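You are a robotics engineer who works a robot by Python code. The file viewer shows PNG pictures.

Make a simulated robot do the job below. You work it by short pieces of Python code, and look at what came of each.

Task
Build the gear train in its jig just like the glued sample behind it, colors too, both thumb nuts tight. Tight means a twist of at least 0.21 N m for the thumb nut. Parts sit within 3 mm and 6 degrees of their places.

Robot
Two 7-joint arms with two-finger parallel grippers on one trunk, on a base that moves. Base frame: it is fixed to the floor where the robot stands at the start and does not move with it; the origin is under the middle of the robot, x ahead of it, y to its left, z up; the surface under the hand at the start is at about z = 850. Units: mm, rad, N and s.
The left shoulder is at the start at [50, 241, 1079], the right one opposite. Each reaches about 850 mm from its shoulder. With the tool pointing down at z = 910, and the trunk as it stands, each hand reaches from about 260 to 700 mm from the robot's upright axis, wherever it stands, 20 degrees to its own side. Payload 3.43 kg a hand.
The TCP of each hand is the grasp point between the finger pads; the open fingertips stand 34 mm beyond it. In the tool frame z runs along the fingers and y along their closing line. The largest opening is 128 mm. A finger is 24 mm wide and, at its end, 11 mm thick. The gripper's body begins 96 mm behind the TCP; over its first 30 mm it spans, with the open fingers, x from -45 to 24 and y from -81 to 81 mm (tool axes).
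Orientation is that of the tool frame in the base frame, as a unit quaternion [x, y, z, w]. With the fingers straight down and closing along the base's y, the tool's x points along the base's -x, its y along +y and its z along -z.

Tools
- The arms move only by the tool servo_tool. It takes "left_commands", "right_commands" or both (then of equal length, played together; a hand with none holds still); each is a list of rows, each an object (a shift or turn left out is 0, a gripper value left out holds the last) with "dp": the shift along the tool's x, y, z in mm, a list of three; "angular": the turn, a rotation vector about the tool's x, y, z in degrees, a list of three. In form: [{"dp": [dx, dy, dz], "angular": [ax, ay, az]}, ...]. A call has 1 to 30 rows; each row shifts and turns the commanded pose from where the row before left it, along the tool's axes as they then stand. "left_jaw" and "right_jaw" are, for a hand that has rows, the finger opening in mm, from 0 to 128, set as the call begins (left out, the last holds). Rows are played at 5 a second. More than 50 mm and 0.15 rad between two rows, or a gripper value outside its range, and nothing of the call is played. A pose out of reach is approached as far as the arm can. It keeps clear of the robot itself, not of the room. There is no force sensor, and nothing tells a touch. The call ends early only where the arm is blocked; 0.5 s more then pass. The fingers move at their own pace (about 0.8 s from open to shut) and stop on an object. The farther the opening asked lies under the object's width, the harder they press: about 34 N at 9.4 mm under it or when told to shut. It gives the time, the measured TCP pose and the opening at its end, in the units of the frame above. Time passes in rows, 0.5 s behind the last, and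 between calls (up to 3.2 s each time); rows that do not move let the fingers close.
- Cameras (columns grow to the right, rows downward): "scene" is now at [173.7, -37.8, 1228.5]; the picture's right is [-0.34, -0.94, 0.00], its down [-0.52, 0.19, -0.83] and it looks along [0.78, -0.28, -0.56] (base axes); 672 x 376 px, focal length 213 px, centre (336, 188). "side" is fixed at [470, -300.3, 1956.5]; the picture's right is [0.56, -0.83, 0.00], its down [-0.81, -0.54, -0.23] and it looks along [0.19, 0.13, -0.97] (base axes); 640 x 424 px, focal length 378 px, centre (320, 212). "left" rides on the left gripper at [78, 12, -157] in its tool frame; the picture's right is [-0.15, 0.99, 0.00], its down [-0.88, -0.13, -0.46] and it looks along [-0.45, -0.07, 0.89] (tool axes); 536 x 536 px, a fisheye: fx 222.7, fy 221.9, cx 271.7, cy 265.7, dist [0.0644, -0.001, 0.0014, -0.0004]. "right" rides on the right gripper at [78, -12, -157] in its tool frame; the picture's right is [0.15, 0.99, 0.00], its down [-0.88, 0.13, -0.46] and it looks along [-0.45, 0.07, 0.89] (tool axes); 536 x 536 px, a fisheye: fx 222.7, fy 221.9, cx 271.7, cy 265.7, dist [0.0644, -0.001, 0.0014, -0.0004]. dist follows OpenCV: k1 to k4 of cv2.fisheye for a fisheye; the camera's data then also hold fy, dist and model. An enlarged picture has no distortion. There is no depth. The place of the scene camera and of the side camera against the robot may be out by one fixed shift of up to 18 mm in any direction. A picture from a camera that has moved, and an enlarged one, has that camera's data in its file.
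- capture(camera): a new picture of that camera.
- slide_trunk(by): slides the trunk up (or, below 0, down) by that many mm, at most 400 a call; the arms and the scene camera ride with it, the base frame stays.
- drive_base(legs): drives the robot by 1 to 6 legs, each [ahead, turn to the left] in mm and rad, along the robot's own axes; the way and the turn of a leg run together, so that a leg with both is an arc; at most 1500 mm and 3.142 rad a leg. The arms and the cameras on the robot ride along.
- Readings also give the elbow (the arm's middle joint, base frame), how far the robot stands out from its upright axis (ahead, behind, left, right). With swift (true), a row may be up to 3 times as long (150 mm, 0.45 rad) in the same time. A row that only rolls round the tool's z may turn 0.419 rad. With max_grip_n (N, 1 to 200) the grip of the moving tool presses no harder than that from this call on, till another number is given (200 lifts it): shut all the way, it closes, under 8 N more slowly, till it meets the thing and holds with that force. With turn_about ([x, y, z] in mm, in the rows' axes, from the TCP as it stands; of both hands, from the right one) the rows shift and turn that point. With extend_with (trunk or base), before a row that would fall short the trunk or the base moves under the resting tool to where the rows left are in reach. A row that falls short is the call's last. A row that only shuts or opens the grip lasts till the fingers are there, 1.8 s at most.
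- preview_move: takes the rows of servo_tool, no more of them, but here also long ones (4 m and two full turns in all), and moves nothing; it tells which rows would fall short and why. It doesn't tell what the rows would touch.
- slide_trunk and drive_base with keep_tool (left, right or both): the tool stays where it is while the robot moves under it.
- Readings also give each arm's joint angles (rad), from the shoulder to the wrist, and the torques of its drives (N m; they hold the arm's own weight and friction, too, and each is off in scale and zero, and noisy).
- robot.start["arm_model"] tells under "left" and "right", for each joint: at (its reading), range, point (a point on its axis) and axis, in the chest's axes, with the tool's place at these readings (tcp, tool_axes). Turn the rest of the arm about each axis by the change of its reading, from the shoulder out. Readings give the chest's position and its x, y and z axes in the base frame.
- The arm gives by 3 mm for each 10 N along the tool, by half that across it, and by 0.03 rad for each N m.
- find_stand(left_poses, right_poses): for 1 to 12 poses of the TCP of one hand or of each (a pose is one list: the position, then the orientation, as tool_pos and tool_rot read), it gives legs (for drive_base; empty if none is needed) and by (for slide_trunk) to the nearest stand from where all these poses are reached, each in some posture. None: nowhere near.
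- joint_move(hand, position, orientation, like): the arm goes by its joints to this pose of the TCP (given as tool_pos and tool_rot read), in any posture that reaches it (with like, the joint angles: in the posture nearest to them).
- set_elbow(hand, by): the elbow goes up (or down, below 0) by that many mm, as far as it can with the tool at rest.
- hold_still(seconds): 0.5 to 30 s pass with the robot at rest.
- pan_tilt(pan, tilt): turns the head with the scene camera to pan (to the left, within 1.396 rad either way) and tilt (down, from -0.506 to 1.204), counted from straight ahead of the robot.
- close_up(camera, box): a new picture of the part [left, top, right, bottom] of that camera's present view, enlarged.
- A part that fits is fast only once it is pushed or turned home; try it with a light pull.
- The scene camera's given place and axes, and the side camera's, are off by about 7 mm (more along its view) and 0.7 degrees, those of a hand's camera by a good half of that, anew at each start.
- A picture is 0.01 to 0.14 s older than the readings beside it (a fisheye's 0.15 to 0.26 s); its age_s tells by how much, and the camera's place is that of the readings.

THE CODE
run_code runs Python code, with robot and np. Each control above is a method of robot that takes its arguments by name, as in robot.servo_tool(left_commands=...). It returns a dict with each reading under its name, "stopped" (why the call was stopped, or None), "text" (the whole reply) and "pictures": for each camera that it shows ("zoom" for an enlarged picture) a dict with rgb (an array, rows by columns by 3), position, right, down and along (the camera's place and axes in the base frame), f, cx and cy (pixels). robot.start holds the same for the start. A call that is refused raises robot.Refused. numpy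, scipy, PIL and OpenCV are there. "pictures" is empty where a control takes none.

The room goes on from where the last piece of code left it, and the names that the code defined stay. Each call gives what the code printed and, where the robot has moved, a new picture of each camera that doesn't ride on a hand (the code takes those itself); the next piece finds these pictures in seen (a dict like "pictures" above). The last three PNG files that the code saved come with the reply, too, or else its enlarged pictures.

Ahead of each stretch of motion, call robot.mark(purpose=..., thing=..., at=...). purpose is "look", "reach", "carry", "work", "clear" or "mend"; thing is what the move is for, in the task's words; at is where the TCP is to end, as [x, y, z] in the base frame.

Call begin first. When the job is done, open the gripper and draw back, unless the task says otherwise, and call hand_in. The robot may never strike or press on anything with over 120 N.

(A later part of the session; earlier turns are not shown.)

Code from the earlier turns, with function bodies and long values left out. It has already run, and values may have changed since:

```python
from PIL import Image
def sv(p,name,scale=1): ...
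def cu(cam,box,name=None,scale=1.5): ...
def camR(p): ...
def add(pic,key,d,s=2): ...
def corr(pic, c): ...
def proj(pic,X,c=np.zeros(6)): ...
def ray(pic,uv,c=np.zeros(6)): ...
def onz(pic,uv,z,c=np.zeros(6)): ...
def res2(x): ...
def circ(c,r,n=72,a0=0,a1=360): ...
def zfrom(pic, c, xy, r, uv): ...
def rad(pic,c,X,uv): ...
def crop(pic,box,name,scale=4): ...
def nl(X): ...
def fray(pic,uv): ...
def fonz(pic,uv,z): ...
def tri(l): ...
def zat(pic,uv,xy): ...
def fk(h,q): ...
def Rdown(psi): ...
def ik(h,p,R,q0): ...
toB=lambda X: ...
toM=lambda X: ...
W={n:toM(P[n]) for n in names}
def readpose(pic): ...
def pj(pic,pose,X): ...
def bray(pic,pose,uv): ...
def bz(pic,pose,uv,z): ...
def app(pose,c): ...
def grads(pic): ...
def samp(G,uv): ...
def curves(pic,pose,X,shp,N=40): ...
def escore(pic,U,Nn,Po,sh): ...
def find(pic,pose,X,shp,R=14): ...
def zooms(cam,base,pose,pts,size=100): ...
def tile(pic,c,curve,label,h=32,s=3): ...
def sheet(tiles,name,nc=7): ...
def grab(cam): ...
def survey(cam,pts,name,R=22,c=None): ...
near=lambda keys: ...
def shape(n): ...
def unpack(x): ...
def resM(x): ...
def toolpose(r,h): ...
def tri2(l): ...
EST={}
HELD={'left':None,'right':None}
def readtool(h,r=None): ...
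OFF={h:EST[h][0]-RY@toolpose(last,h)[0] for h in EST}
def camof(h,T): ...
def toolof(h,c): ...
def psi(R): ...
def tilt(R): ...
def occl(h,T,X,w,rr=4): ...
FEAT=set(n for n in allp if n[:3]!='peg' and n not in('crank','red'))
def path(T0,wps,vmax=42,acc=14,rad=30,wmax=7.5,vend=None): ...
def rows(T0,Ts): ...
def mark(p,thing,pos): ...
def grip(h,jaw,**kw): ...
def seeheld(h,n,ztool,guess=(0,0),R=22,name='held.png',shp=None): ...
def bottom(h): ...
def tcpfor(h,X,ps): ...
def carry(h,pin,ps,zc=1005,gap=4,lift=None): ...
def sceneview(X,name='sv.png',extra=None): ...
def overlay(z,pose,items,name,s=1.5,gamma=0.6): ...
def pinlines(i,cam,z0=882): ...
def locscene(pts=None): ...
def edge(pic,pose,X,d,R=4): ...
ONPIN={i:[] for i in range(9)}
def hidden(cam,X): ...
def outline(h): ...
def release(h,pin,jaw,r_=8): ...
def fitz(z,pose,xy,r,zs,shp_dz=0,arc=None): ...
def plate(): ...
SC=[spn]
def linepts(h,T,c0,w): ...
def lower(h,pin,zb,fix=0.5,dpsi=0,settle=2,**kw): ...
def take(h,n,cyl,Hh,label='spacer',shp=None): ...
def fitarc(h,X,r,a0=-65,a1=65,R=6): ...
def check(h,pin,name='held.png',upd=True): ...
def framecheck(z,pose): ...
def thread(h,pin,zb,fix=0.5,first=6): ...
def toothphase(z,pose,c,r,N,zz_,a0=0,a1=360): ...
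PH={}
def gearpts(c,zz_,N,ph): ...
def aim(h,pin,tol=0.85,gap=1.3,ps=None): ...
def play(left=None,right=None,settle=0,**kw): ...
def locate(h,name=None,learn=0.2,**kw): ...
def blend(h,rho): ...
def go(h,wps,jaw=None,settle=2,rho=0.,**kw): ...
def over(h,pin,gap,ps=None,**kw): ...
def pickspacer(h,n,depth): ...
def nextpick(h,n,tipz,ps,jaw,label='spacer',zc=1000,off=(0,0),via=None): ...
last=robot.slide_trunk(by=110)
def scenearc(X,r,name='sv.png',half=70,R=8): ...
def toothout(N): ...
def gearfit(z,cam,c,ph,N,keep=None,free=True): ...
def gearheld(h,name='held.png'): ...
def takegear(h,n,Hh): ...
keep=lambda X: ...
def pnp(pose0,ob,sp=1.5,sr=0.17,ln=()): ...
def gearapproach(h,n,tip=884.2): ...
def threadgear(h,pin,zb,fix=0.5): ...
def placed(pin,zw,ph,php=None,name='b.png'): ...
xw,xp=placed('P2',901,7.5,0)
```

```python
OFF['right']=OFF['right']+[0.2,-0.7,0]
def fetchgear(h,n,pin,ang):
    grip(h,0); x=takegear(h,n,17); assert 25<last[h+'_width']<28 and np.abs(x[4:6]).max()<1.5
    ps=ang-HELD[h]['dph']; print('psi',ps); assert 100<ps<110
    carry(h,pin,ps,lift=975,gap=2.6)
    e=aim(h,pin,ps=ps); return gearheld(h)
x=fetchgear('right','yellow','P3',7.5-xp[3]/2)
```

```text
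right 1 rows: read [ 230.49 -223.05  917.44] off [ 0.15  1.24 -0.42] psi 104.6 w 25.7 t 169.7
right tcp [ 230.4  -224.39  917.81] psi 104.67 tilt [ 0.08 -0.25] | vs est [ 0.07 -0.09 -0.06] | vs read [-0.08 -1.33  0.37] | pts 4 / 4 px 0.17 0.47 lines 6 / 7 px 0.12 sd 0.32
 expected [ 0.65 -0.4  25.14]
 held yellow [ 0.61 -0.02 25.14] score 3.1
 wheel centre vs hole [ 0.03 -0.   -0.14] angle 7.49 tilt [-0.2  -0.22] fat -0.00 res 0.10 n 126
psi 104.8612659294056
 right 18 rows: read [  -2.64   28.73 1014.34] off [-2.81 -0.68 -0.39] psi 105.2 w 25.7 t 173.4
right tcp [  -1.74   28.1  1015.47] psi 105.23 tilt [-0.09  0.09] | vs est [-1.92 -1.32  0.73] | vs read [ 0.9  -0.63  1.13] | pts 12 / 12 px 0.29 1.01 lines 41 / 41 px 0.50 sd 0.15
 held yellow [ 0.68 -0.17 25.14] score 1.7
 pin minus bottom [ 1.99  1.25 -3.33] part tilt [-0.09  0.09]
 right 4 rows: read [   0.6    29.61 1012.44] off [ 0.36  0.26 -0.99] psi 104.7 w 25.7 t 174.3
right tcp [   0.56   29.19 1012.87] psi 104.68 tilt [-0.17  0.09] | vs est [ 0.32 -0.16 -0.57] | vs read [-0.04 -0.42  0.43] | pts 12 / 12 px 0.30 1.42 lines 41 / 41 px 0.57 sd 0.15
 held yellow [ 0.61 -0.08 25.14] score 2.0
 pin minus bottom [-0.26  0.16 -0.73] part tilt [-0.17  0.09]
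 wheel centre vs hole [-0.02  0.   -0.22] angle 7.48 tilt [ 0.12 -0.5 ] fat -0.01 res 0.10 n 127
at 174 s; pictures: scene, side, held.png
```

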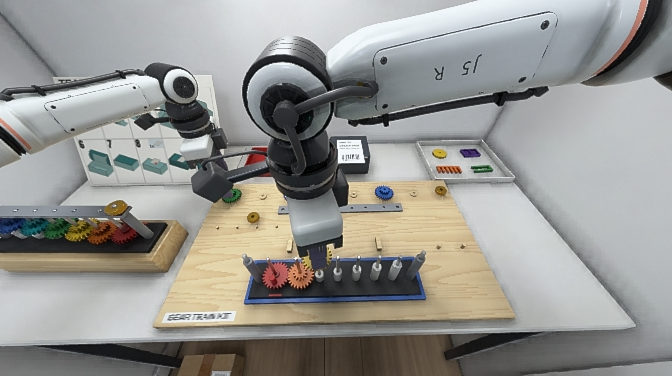

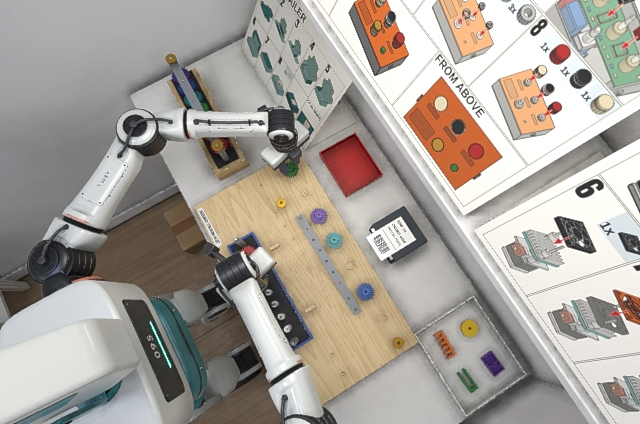

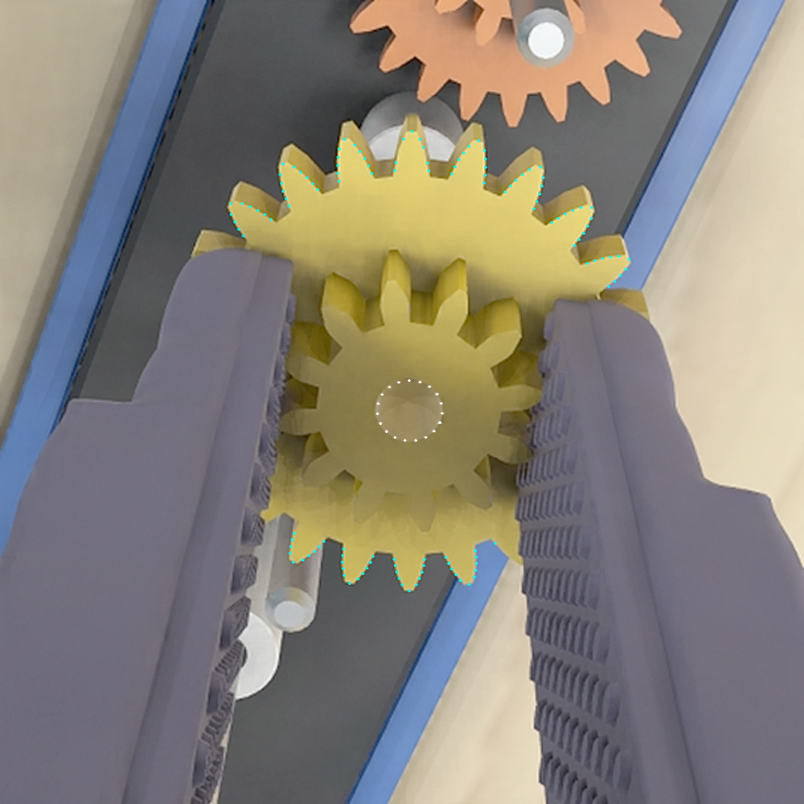

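```python
zb=threadgear('right','P3',902.7)
```

```text
right 4 rows: read [   0.67   28.98 1005.24] off [ 0.25 -0.29 -0.89] psi 104.7 w 25.7 t 175.3
 right 10 rows: read [ -0.55  28.29 944.54] off [-0.98 -0.98 -0.29] psi 104.7 w 25.7 t 177.4
 bottom by reading 902.4  torques [9.63, 1.49, 6.27, -1.79, -0.11, 0.1, 0.0]
right tcp [  0.53  29.36 945.28] psi 104.70 tilt [-0.12  0.11] | vs est [0.1  0.09 0.45] | vs read [1.08 1.07 0.74] | pts 11 / 11 px 0.31 1.39 lines 33 / 33 px 0.85 sd 0.09
 bottom by camera [  0.27  30.02 903.15]
 held yellow [ 1.59 -0.44 25.14] score 0.9
 wheel centre vs hole [ 0.01 -0.1  -0.5 ] angle 7.51 tilt [-0.01 -0.52] fat 0.00 res 0.11 n 108
at 177 s; pictures: scene, side, held.png
```

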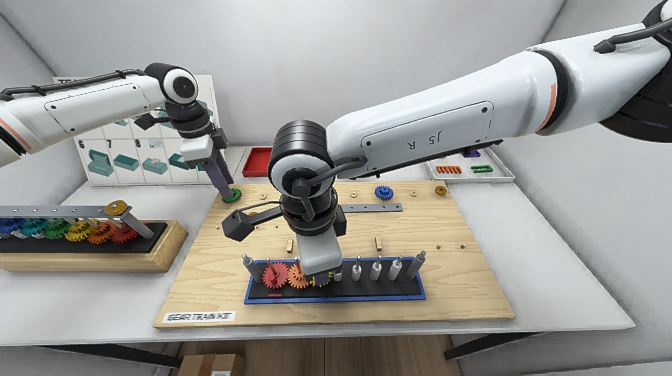

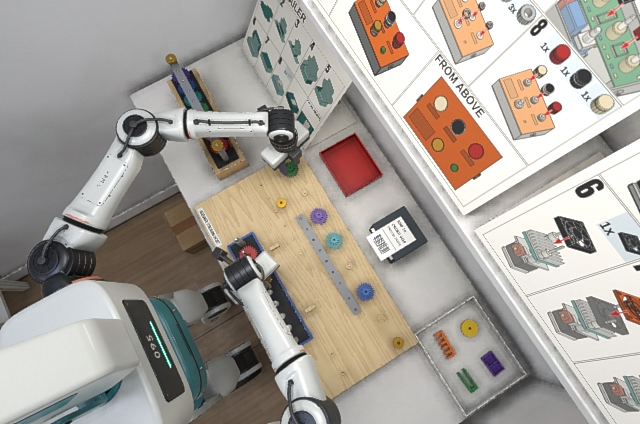

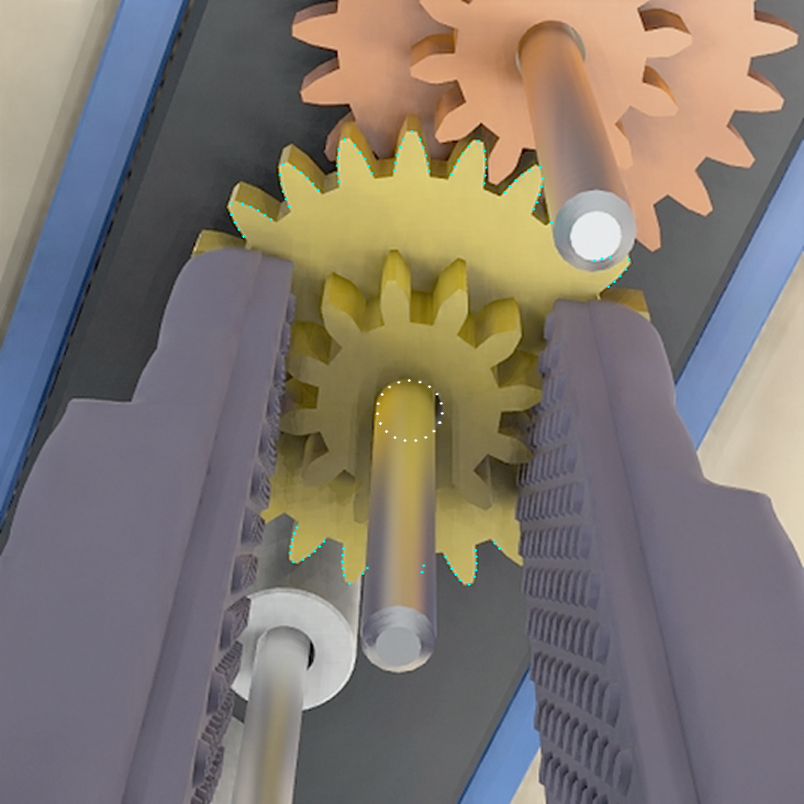

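```python
release('right','P3',40); ONPIN[3]+=[(26,903,910),(14,910,920)]
p=EST['right'][0]; e=np.array([200,-205,1005.]); mark('clear','yellow gear',e)
go('right',[([p[0],p[1],1035],None,30),(e,105)],rad=18,settle=0)
plate(); xw,xp=placed('P3',910,7.5,0)
T=locate('left',learn=0.3)
gearapproach('left','green')
```

```text
right 1 rows: read [  0.67  31.08 945.14] off [0.24 1.82 0.31] psi 104.7 w 39.5 t 178.0
 right 15 rows: read [ 197.51 -205.63 1004.24] off [-2.49 -0.63 -0.76] psi 105.0 w 39.5 t 181.6
 plate shift n,l,turn(mm at end) [-0.28  0.23  0.49] pins 9 res 0.05 head [ -0.64   0.15 109.9 ]
 P3 wheel: centre off [0.18 0.49] angle 7.45 res 0.09 n 254
   pinion: centre off [0.17 0.48] angle -0.12 res 0.16 n 115
left tcp [230.96 280.01 935.9 ] psi 104.56 tilt [-0.17 -0.14] | vs est [ 1.12 -0.04  0.9 ] | vs read [-0.34  1.36 -0.22] | pts 1 / 1 px 0.02 0.02 lines 2 / 2 px 0.12 sd 0.78
 left 6 rows: read [230.95 281.25 917.92] off [ 1.11  1.21 -0.28] psi 105.1 w 39.7 t 182.8
left tcp [230.78 280.4  917.99] psi 105.14 tilt [-0.19 -0.17] | vs est [ 0.94  0.36 -0.21] | vs read [-0.17 -0.85  0.07] | pts 1 / 1 px 0.01 0.01 lines 1 / 1 px 0.06 sd 0.86
tips z 883.99 gear in tool [-0.05 -0.9  25.32]
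at 183 s; pictures: scene, side, b.png, a.png
```

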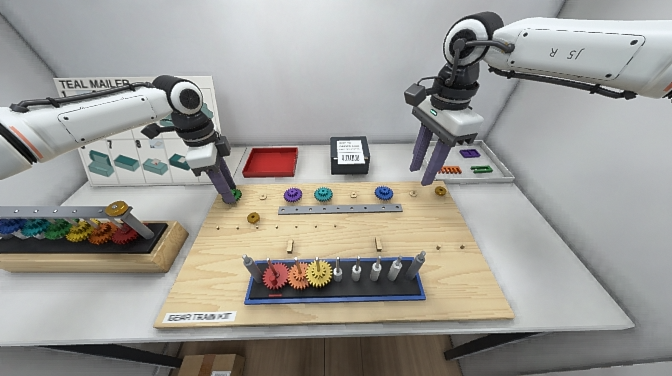

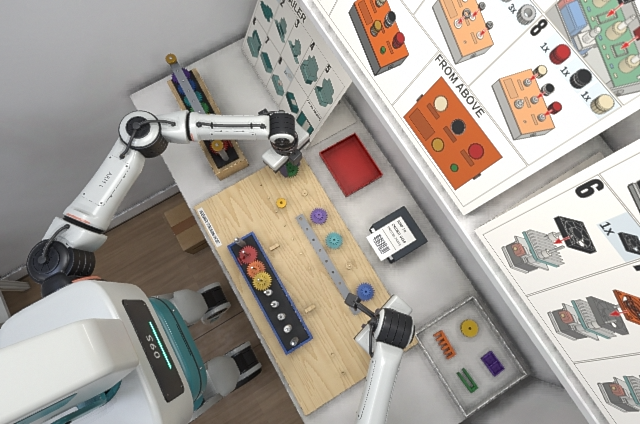

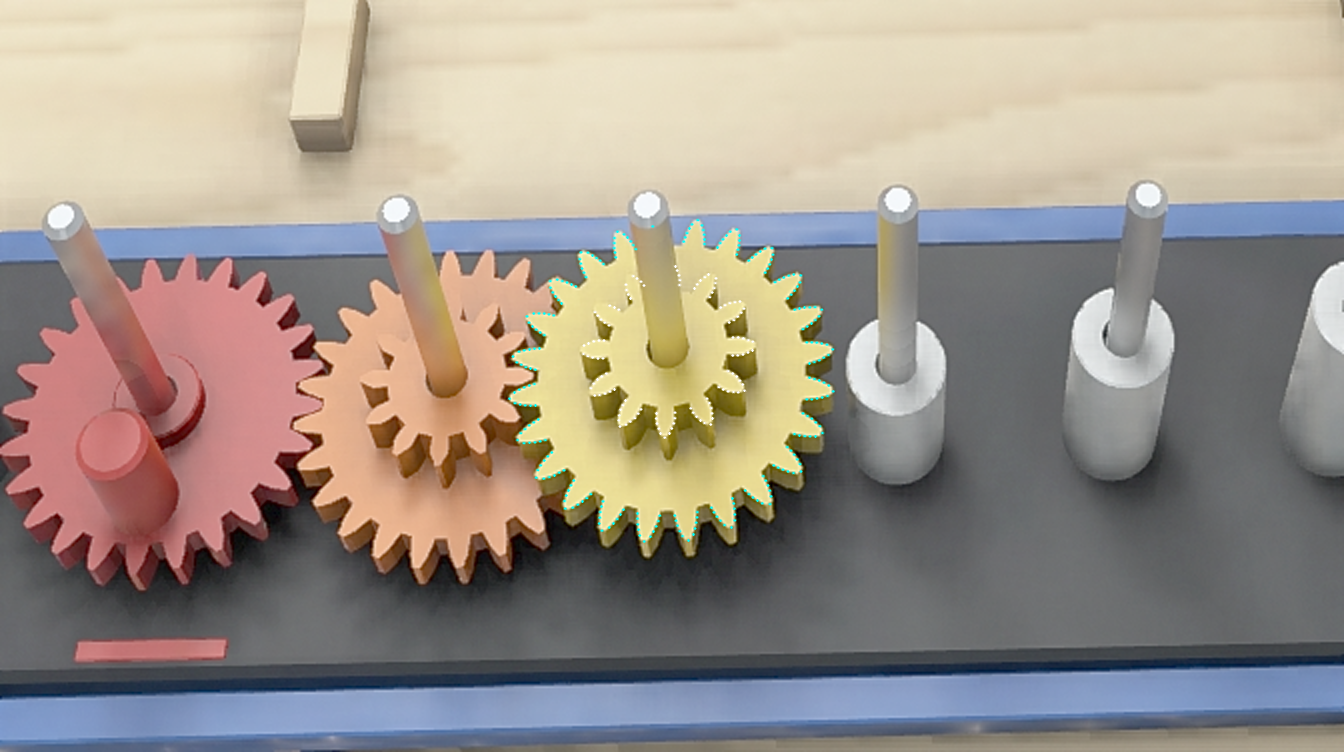

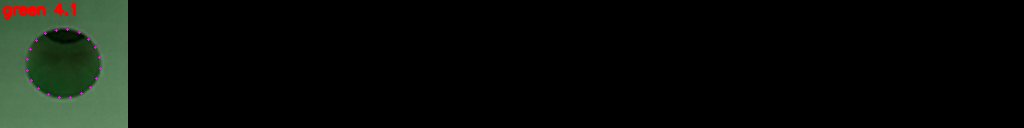

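```python
def takegear(h,n,Hh):
    T=locate(h,excl=('green',) if n!='green' else ()); FEAT.discard(n); g=(W[n]-T[0])@T[1]
    HELD[h]=dict(n=n,top=g,cyl=[(26,10,17),(14,0,10)],H=Hh,label=n+' gear',shp=[(3.3,0,0)],axis=np.array([0,0,1.]),dw=10,dph=PH[n][0]-psi(T[1]))
    HELD[h]['top']=seeheld(h,n,g[2],(g[0],0),shp=[(3.3,0,0)],R=8); return gearheld(h)
x=fetchgear('left','green','P4',7.5-xp[3]/2)
```

```text
left 1 rows: read [230.81 281.08 918.12] off [0.03 0.68 0.13] psi 105.1 w 25.5 t 183.6
left tcp [230.03 279.61 917.37] psi 105.14 tilt [-0.26 -0.2 ] | vs est [-0.75 -0.79 -0.62] | vs read [-0.78 -1.46 -0.75] | pts 1 / 1 px 0.04 0.04 lines 2 / 2 px 0.20 sd 0.72
 held green [ 0.56  0.02 24.7 ] score 3.7
 wheel centre vs hole [-0.02 -0.54 -1.43] angle 7.49 tilt [0.65 0.  ] fat 0.00 res 0.12 n 103
psi 105.21258573472586
 left 18 rows: read [  -0.25   -5.87 1016.92] off [-0.37 -0.32  2.62] psi 105.2 w 25.5 t 187.4
left tcp [  -0.25   -6.5  1015.29] psi 105.21 tilt [-0.05  0.07] | vs est [-0.37 -0.95  0.99] | vs read [ 0.   -0.63 -1.63] | pts 12 / 14 px 0.15 1.00 lines 34 / 34 px 0.45 sd 0.16
 held green [ 0.47 -0.   24.7 ] score 2.0
 pin minus bottom [ 0.41  0.9  -3.59] part tilt [-0.05  0.07]
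 left 4 rows: read [  -0.46   -5.19 1013.42] off [-0.62  0.4   0.42] psi 105.1 w 25.5 t 188.3
left tcp [  -0.14   -5.44 1012.84] psi 105.19 tilt [-0.03  0.05] | vs est [-0.3   0.16 -0.17] | vs read [ 0.32 -0.25 -0.58] | pts 12 / 13 px 0.11 1.26 lines 34 / 34 px 0.45 sd 0.16
 held green [ 0.48  0.01 24.7 ] score 1.7
 pin minus bottom [ 0.28 -0.14 -1.13] part tilt [-0.03  0.05]
 wheel centre vs hole [-0.03 -0.31 -0.75] angle 7.55 tilt [ 0.44 -0.33] fat -0.01 res 0.10 n 121
at 188 s; pictures: scene, side, held.png
```

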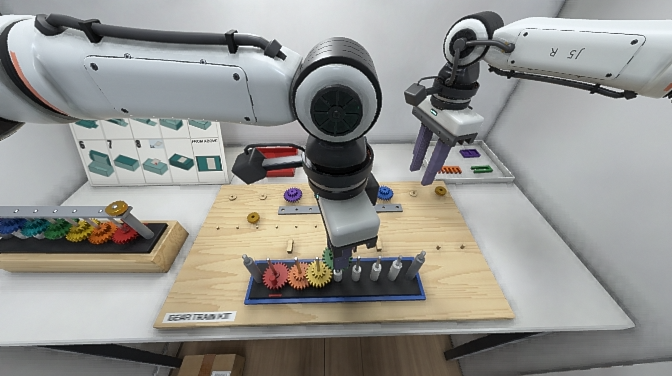

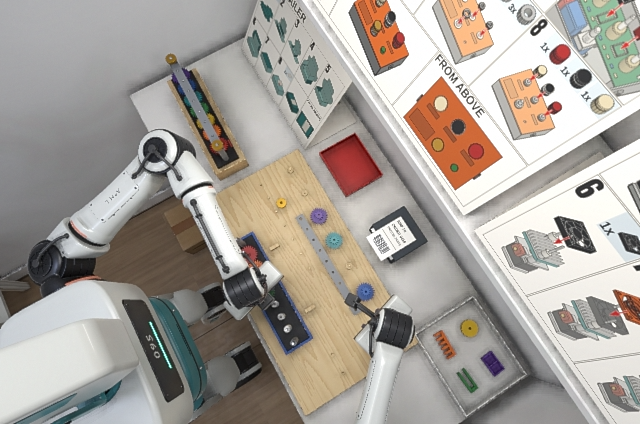

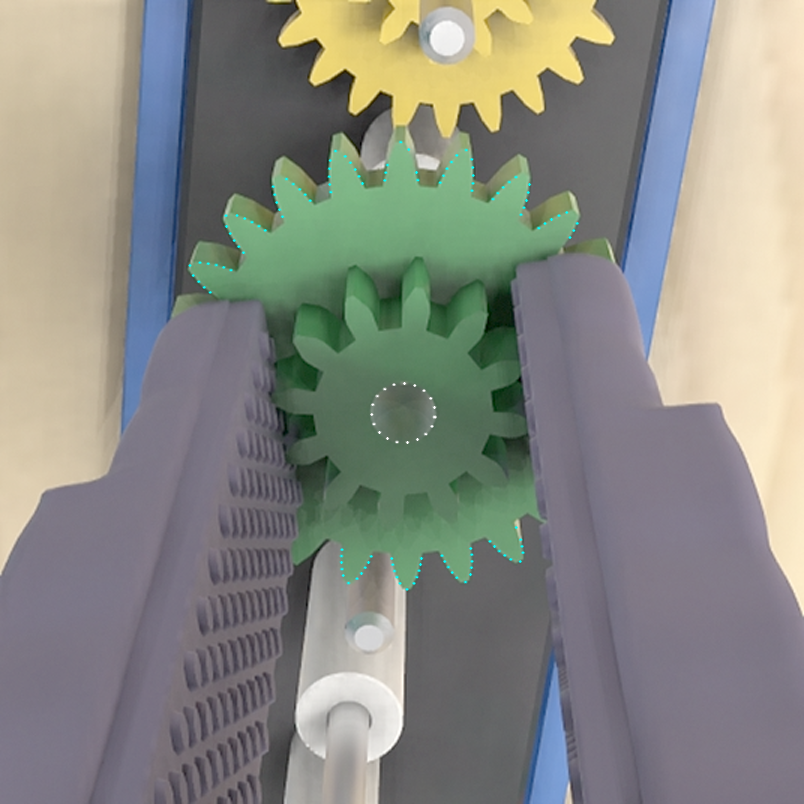

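```python
HELD['left']['top']=HELD['left']['top']+[-0.3,-0.05,0.8]
zb=threadgear('left','P4',911.7)
assert zb<914.8
Image.open('held.png').save('h0.png')
release('left','P4',40); ONPIN[4]+=[(26,912,919),(14,919,929)]
nextpick('left','teal',901,105,None,label='teal gear',zc=985)
plate(); xw,xp=placed('P4',919,7.5,0)
T=locate('left',learn=0.3)
gearapproach('left','teal')
```

```text
left 3 rows: read [   0.45   -6.64 1006.72] off [ 0.46 -1.28  0.22] psi 105.1 w 25.5 t 189.2
 left 9 rows: read [  1.13  -6.21 955.62] off [ 1.14 -0.85  1.42] psi 105.2 w 25.5 t 191.1
 bottom by reading 913.1  torques [13.01, 0.79, 6.09, -1.37, -0.36, -0.16, 0.08]
left tcp [  0.33  -6.1  954.97] psi 105.19 tilt [-0.02  0.07] | vs est [ 0.34 -0.74  0.76] | vs read [-0.81  0.11 -0.65] | pts 9 / 11 px 0.18 1.11 lines 30 / 30 px 0.27 sd 0.13
 bottom by camera [  0.22  -5.8  912.46]
 held green [ 0.31 -0.52 25.5 ] score 0.7
 wheel centre vs hole [-0.06 -0.08 -0.12] angle 7.56 tilt [ 0.36 -0.3 ] fat -0.00 res 0.13 n 102
 left 1 rows: read [  1.19  -7.73 955.32] off [ 1.2  -2.37  1.12] psi 105.2 w 39.6 t 192.1
 left 16 rows: read [229.89  28.06 936.12] off [0.04 0.04 1.12] psi 105.2 w 39.6 t 195.4
 plate shift n,l,turn(mm at end) [-0.18  0.17  0.49] pins 9 res 0.03 head [ -0.63   0.19 109.79]
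 P4 wheel: centre off [-0.  -1.1] angle 7.49 res 0.12 n 254
   pinion: centre off [-0.01 -1.08] angle -0.02 res 0.11 n 103
left tcp [230.72  28.18 936.74] psi 105.19 tilt [-0.01  0.07] | vs est [0.87 0.16 1.74] | vs read [0.84 0.13 0.62] | pts 6 / 6 px 0.14 0.54 lines 5 / 6 px 0.13 sd 0.39
 left 6 rows: read [227.69  27.79 917.12] off [-2.16 -0.23 -1.08] psi 105.2 w 39.6 t 196.7
left tcp [229.15  27.76 917.23] psi 105.17 tilt [-0.01  0.05] | vs est [-0.7  -0.25 -0.97] | vs read [ 1.46 -0.02  0.11] | pts 5 / 6 px 0.11 0.25 lines 5 / 5 px 0.03 sd 0.37
tips z 883.23 gear in tool [ 0.04  0.74 24.56]
at 197 s; pictures: scene, side, h0.png, b.png, a.png
```

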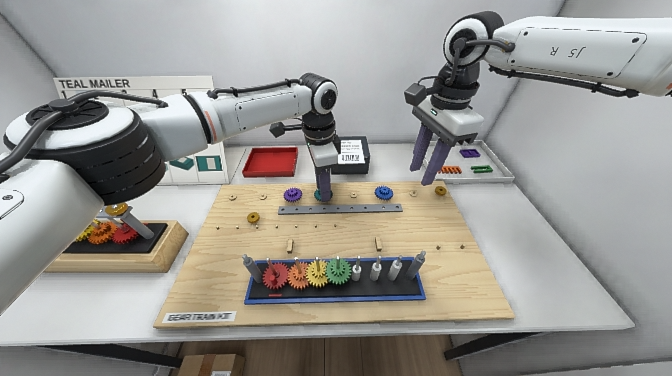

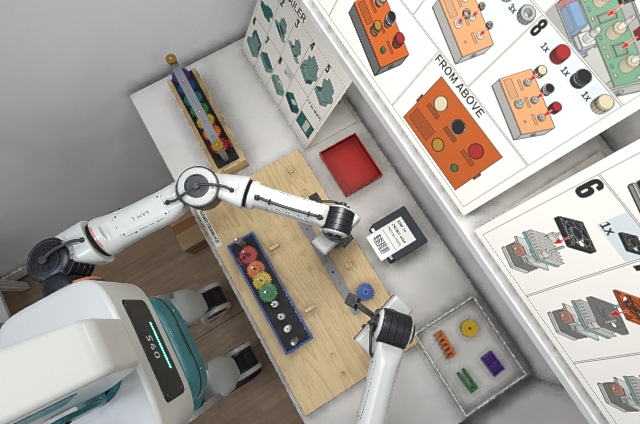

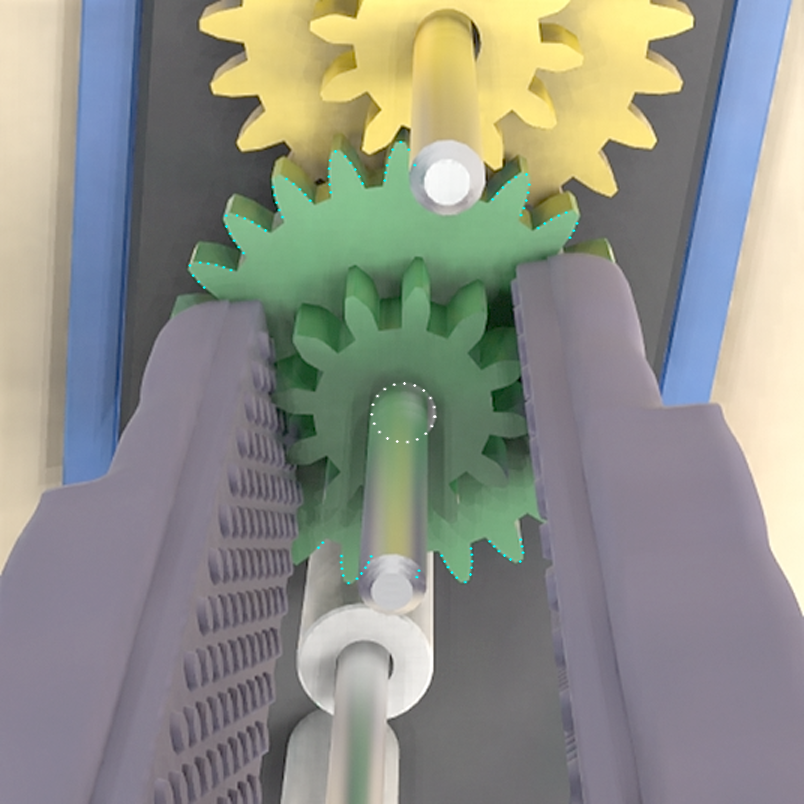

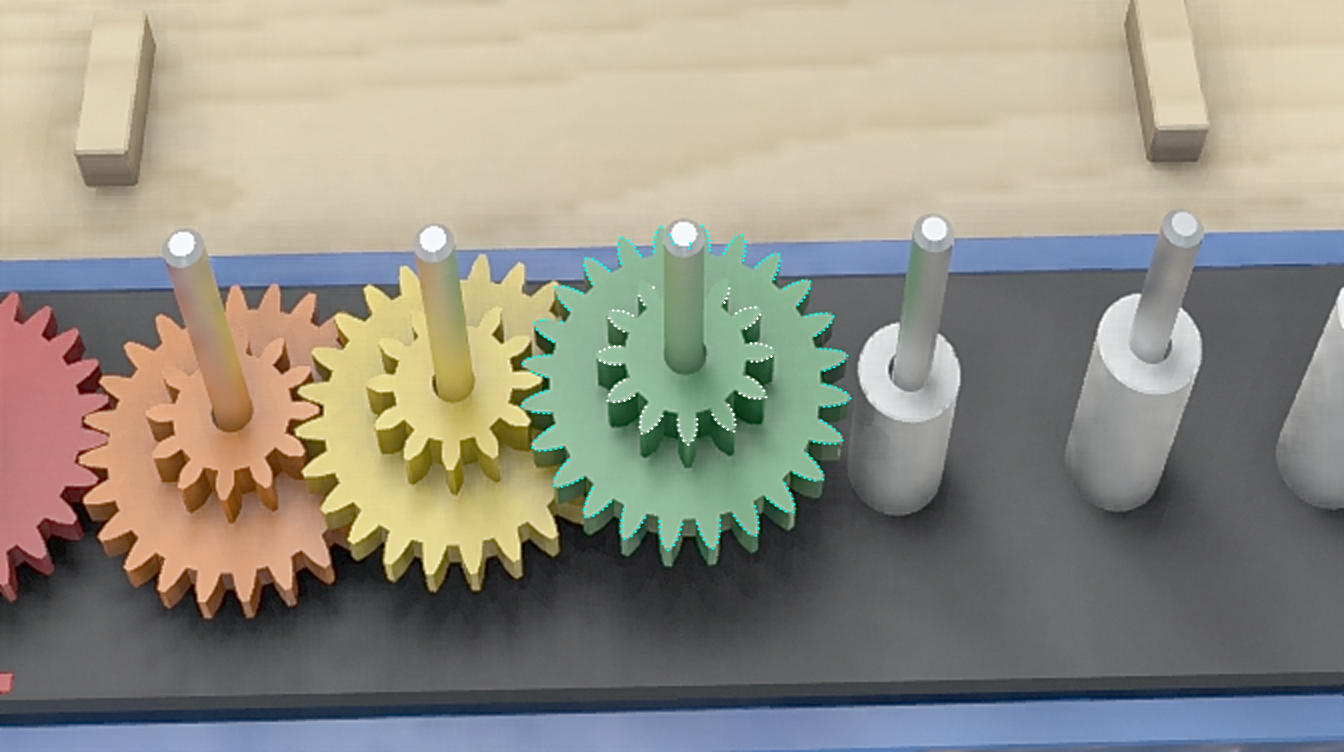

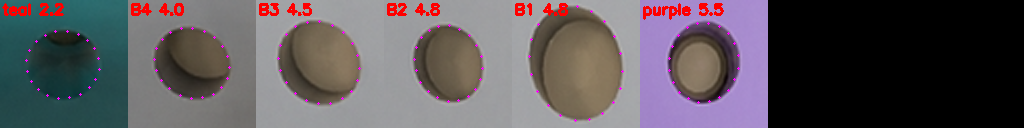

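```python
z,_=sceneview([0,-6,919],None)
print(framecheck(z,SC[0]))
for n in ['P2','P3','P4','P5','P6']:
    u,sc,cv=find(z,SC[0],W[n],shape(n),8); print(n,bz(z,SC[0],u,970)-W[n],sc)
x,X,res,n=gearfit(z,SC[0],np.r_[W['P4'][:2],919],7.5,24,free=False); print(x[:3]-np.r_[W['P4'][:2],919])
x2,X2,res,n=gearfit(z,SC[0],np.r_[W['P3'][:2],910],7.5,24,free=False); print(x2[:3]-np.r_[W['P3'][:2],910])
overlay(z,SC[0],[(pinlines(i,SC[0],z0),(255,0,0)) for i,z0 in[(2,911),(3,920),(4,929),(5,921),(6,930)]],'a.png',2)
```

```text
{(0, 42): (0.01, -3)}
P2 [0.09 0.28 0.  ] 4.394551391014307
P3 [-0.1  0.3  0. ] 4.343155175583172
P4 [-0.13 -0.69  0.  ] 4.531934428655144
P5 [-0.26 -0.71  0.  ] 4.5939364393217215
P6 [-0.39 -0.69  0.  ] 3.8219678942814816
[ 0.03 -0.97 -0.  ]
[ 0.28  0.62 -0.  ]
at 197 s; pictures: a.png
```

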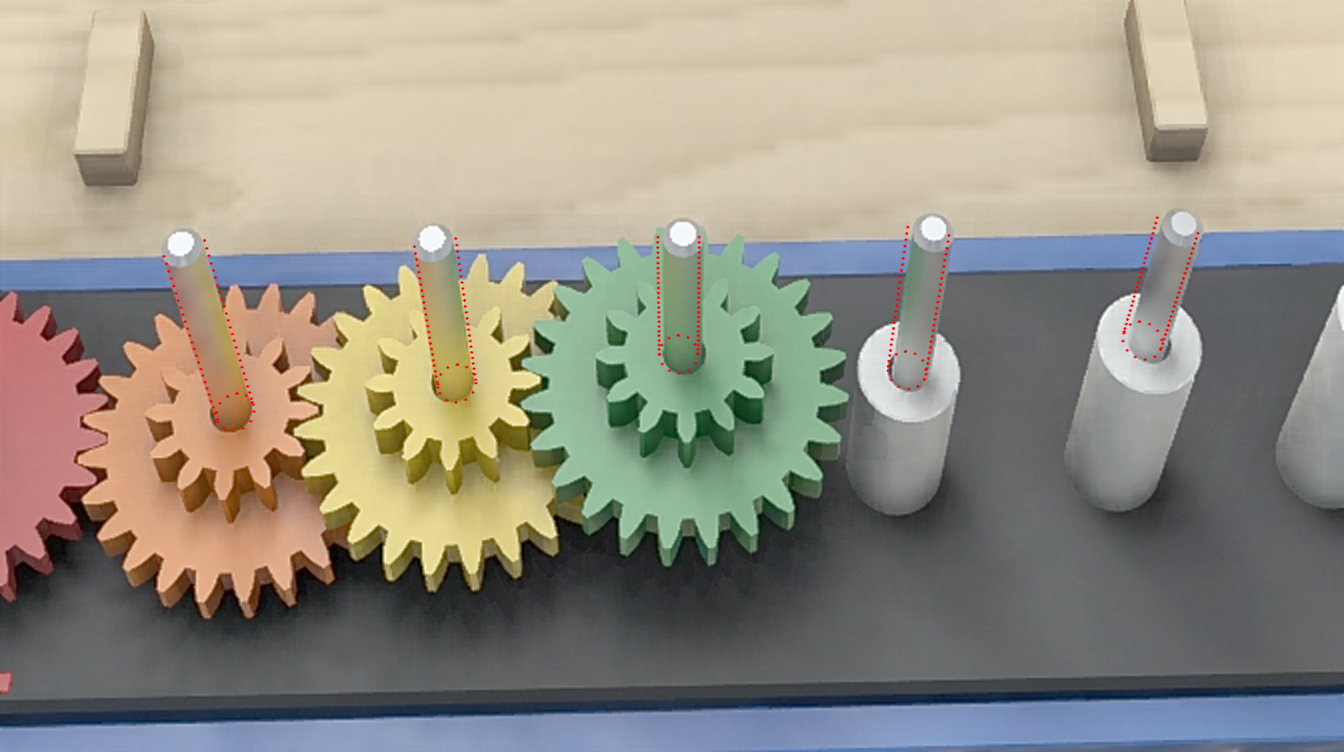

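```python
for n in W: W[n]=np.array(W[n],float)
plate(); print([W['P%d'%i] for i in (1,4,7)])
x=fetchgear('left','teal','P5',7.5-xp[3]/2)
```

```text
plate shift n,l,turn(mm at end) [-0.19  0.21  0.48] pins 9 res 0.03 head [ -0.51   0.12 109.61]
[array([  0.17, 114.21, 970.  ]), array([ -0.21,  -5.79, 970.  ]), array([  -0.55, -113.79,  970.  ])]
 left 1 rows: read [227.74  27.92 917.42] off [-1.42  0.15  0.19] psi 105.0 w 25.7 t 197.5
left tcp [229.24  27.93 917.57] psi 104.88 tilt [ 0.08 -0.03] | vs est [0.09 0.16 0.33] | vs read [1.51 0.01 0.15] | pts 5 / 6 px 0.11 0.32 lines 5 / 6 px 0.13 sd 0.37
 held teal [ 0.14 -0.02 24.9 ] score 1.8
 wheel centre vs hole [-0.04 -0.33 -0.82] angle 7.24 tilt [-0.14 -0.11] fat 0.00 res 0.10 n 128
psi 105.14674586178711
 left 15 rows: read [   0.25  -41.84 1014.02] off [ 0.51  0.08 -0.48] psi 105.0 w 25.7 t 200.6
left tcp [   0.73  -42.32 1013.98] psi 104.86 tilt [-0.03  0.04] | vs est [ 0.99 -0.4  -0.51] | vs read [ 0.48 -0.48 -0.04] | pts 11 / 12 px 0.13 0.32 lines 36 / 36 px 0.21 sd 0.14
 held teal [ 0.02  0.07 24.9 ] score 1.3
 pin minus bottom [-0.97  0.38 -2.09] part tilt [-0.03  0.04]
 left 4 rows: read [  -0.7   -42.18 1013.82] off [-0.45 -0.23  0.62] psi 105.4 w 25.7 t 201.5
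left tcp [  -0.16  -42.41 1013.23] psi 105.33 tilt [0.04 0.01] | vs est [ 0.08 -0.46  0.03] | vs read [ 0.54 -0.23 -0.59] | pts 11 / 12 px 0.12 0.17 lines 37 / 37 px 0.23 sd 0.14
 held teal [ 0.13 -0.1  24.9 ] score 1.1
 pin minus bottom [-0.13  0.48 -1.33] part tilt [0.04 0.01]
 wheel centre vs hole [ 0.01 -0.11 -0.19] angle 7.70 tilt [-0.14 -0.24] fat -0.01 res 0.10 n 124
at 202 s; pictures: scene, side, held.png
```

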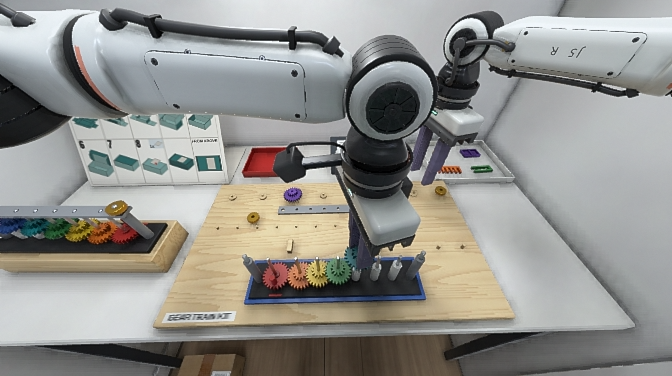

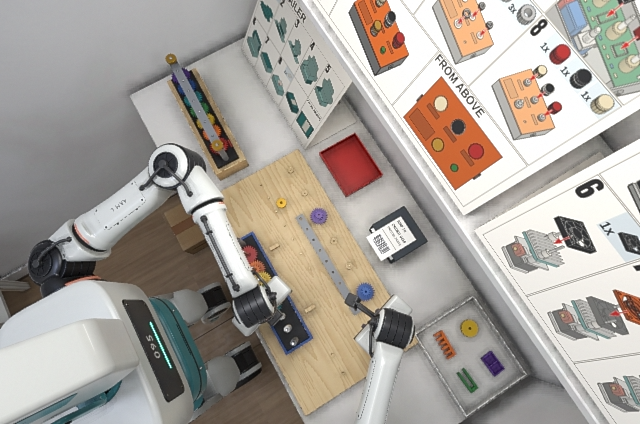

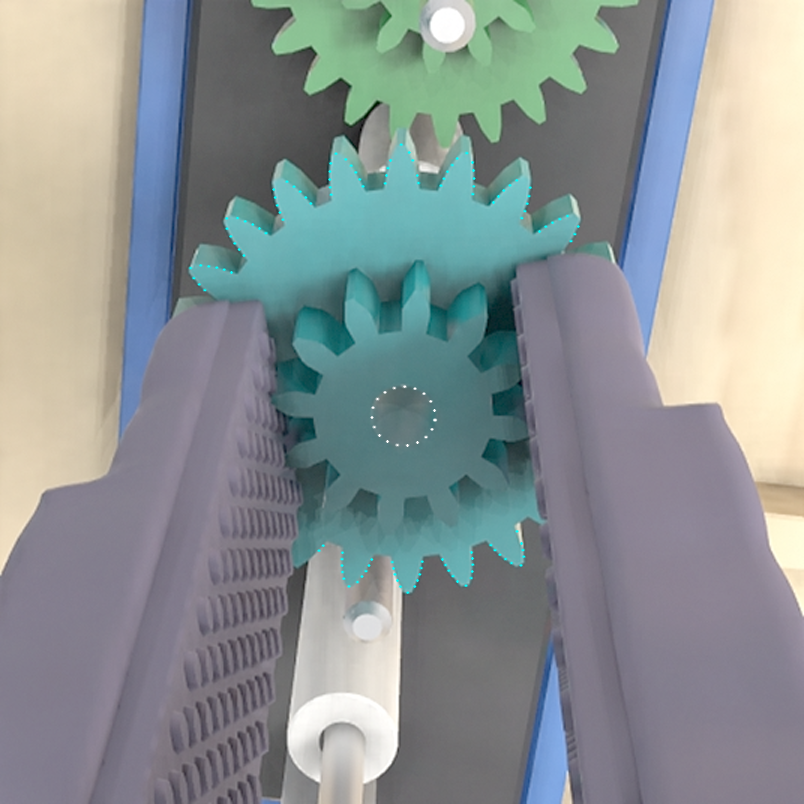

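```python
zb=threadgear('left','P5',920.7,fix=0.7)
assert zb<923.8
Image.open('held.png').save('h0.png')
release('left','P5',40); ONPIN[5]+=[(26,921,928),(14,928,938)]
nextpick('left','purple',901,105,None,label='purple gear',zc=985)
plate(); xw,xp=placed('P5',928,7.5,0)
e=np.array([*W['blue'][:2],900+34]); mark('reach','blue gear',e)
go('right',[(e+[0,0,40],105),(e,105,22)],rad=30)
T=locate('right',learn=0.3)
gearapproach('right','blue')
```

```text
left 4 rows: read [   0.71  -41.18 1006.02] off [0.96 0.89 0.12] psi 105.4 w 25.7 t 202.7
 left 9 rows: read [  0.09 -43.13 963.62] off [ 0.34 -1.06  1.02] psi 105.4 w 25.7 t 204.6
 bottom by reading 921.7  torques [13.19, 1.02, 6.36, -1.17, -0.01, 0.02, 0.04]
left tcp [ -0.57 -42.18 963.16] psi 105.32 tilt [-0.01  0.  ] | vs est [-0.32 -0.1   0.57] | vs read [-0.66  0.96 -0.46] | pts 9 / 10 px 0.20 0.44 lines 31 / 31 px 0.25 sd 0.13
 bottom by camera [ -0.64 -42.05 921.27]
 held teal [ 0.1   0.27 24.9 ] score 0.8
 wheel centre vs hole [ 0.01 -0.23 -0.47] angle 7.70 tilt [-0.1  -0.22] fat 0.00 res 0.12 n 119
 left 1 rows: read [  0.09 -43.13 963.62] off [ 0.34 -1.06  1.02] psi 105.4 w 39.7 t 205.4
 left 17 rows: read [228.99 111.67 933.92] off [-0.83 -0.35 -1.08] psi 105.4 w 39.7 t 208.9
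 plate shift n,l,turn(mm at end) [-0.07  0.18  0.47] pins 9 res 0.03 head [ -0.22   0.04 108.9 ]
 P5 wheel: centre off [-0.45 -0.23] angle 7.67 res 0.15 n 259
   pinion: centre off [-0.43 -0.24] angle 0.15 res 0.14 n 111
 right 8 rows: read [ 229.28 -141.35  932.94] off [-0.57 -1.38 -1.06] psi 105.0 w 39.5 t 210.6
right tcp [ 229.64 -140.42  933.4 ] psi 105.19 tilt [-0.15  0.16] | vs est [-0.21 -0.46 -0.6 ] | vs read [0.36 0.93 0.46] | pts 5 / 6 px 0.26 0.48 lines 6 / 6 px 0.08 sd 0.44
 right 6 rows: read [ 230.63 -140.93  918.04] off [ 0.78 -0.96 -0.16] psi 105.0 w 39.5 t 211.9
right tcp [ 229.25 -140.91  918.21] psi 105.18 tilt [-0.2  0.2] | vs est [-0.6  -0.94  0.01] | vs read [-1.38  0.02  0.17] | pts 5 / 5 px 0.19 0.50 lines 6 / 6 px 0.04 sd 0.4
tips z 884.21 gear in tool [ 0.64  0.89 25.54]
at 212 s; pictures: scene, side, h0.png, b.png, a.png
```

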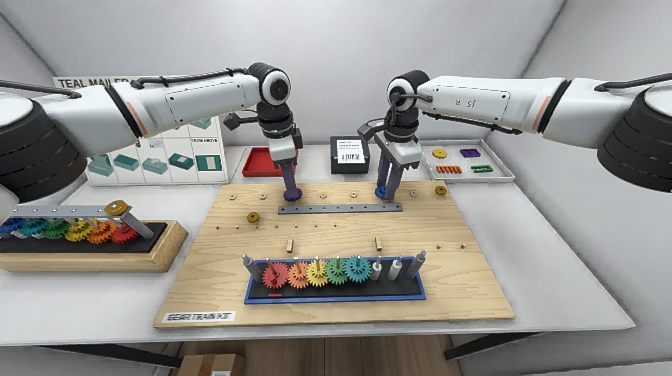

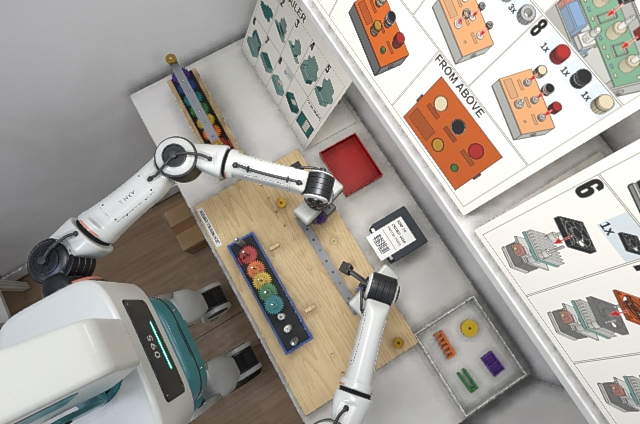

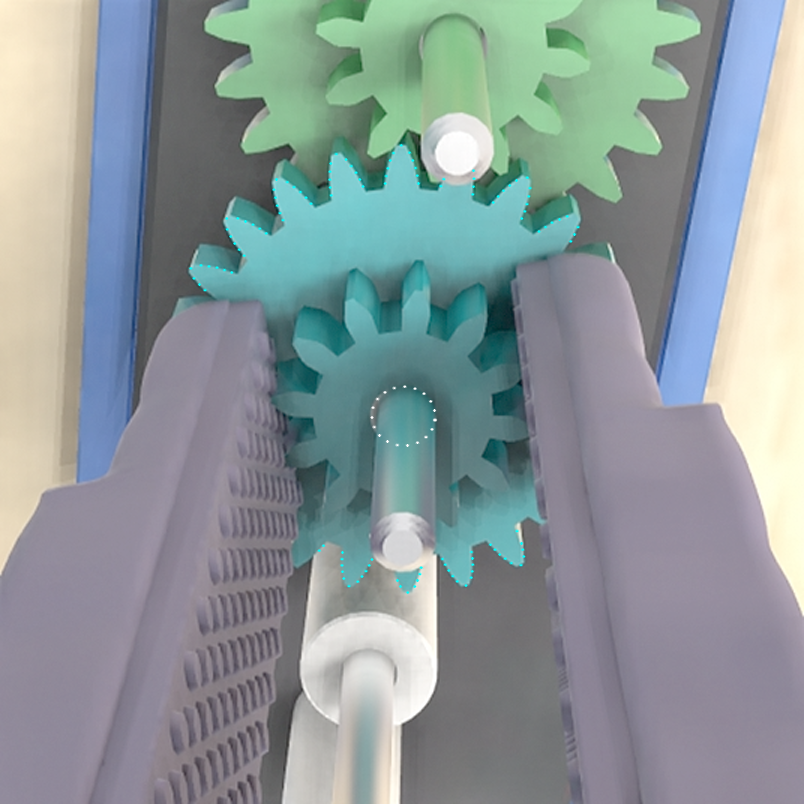

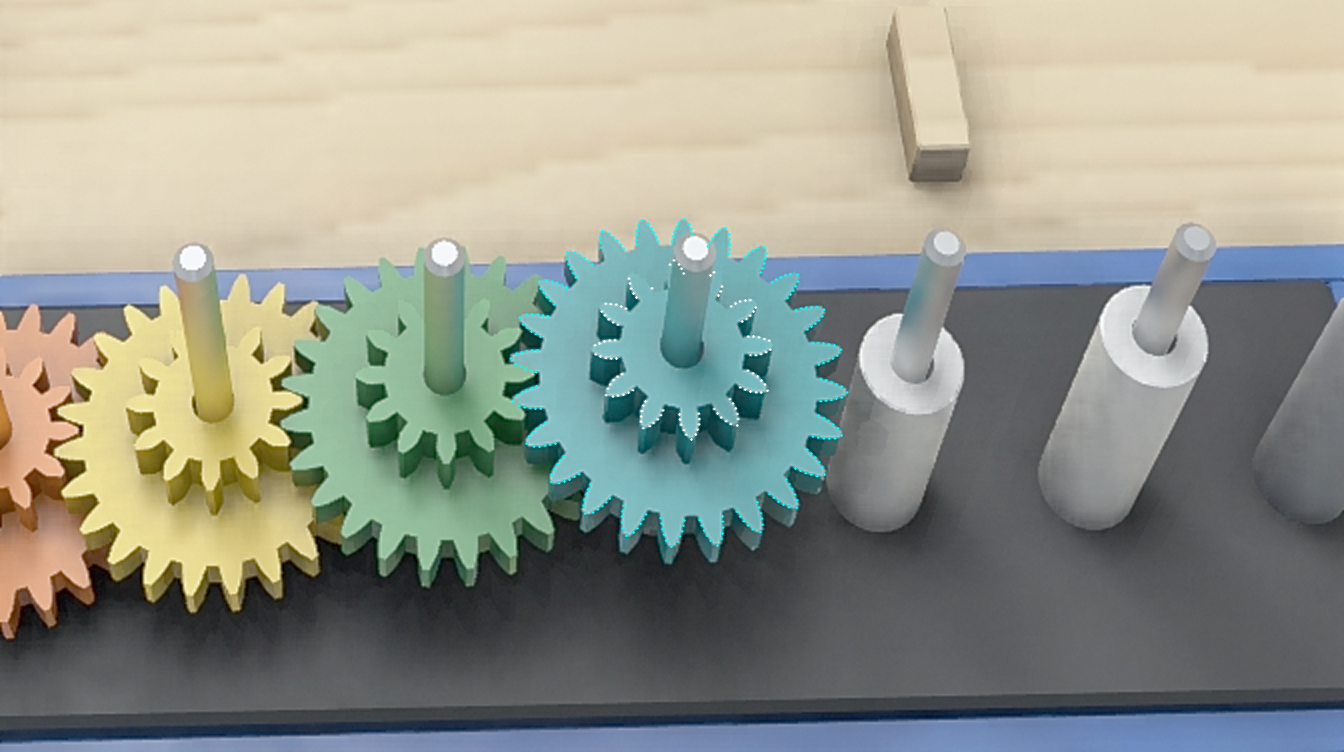

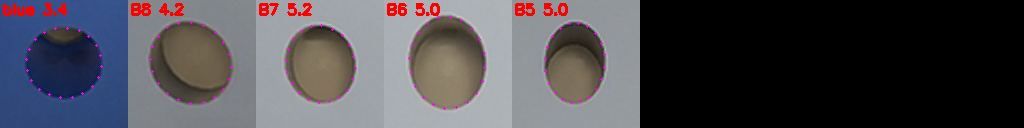

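```python
x=fetchgear('right','blue','P6',7.5-xp[3]/2)
```

```text
right 1 rows: read [ 230.9  -141.03  918.14] off [ 1.65 -0.11 -0.07] psi 104.6 w 25.6 t 212.7
right tcp [ 229.48 -141.04  918.24] psi 104.68 tilt [-0.23  0.21] | vs est [ 0.24 -0.12  0.03] | vs read [-1.41 -0.01  0.1 ] | pts 5 / 6 px 0.13 0.21 lines 6 / 6 px 0.05 sd 0.37
 held blue [ 0.87 -0.06 25.57] score 2.7
 wheel centre vs hole [ 0.16 -0.11 -0.34] angle 6.48 tilt [-0.51 -0.26] fat -0.00 res 0.12 n 132
psi 105.62364929875865
 right 15 rows: read [  -1.16  -79.86 1013.94] off [-1.13 -1.22 -1.23] psi 105.6 w 25.6 t 215.8
right tcp [  -0.3   -79.13 1013.88] psi 105.74 tilt [-0.29  0.02] | vs est [-0.27 -0.48 -1.29] | vs read [ 0.87  0.73 -0.06] | pts 12 / 13 px 0.23 0.66 lines 39 / 39 px 0.51 sd 0.15
 held blue [ 0.92 -0.2  25.57] score 1.6
 pin minus bottom [ 0.48  0.46 -1.31] part tilt [-0.29  0.02]
 wheel centre vs hole [ 0.12  0.01 -0.06] angle 7.54 tilt [-0.37 -0.08] fat -0.01 res 0.12 n 125
at 216 s; pictures: scene, side, held.png
```

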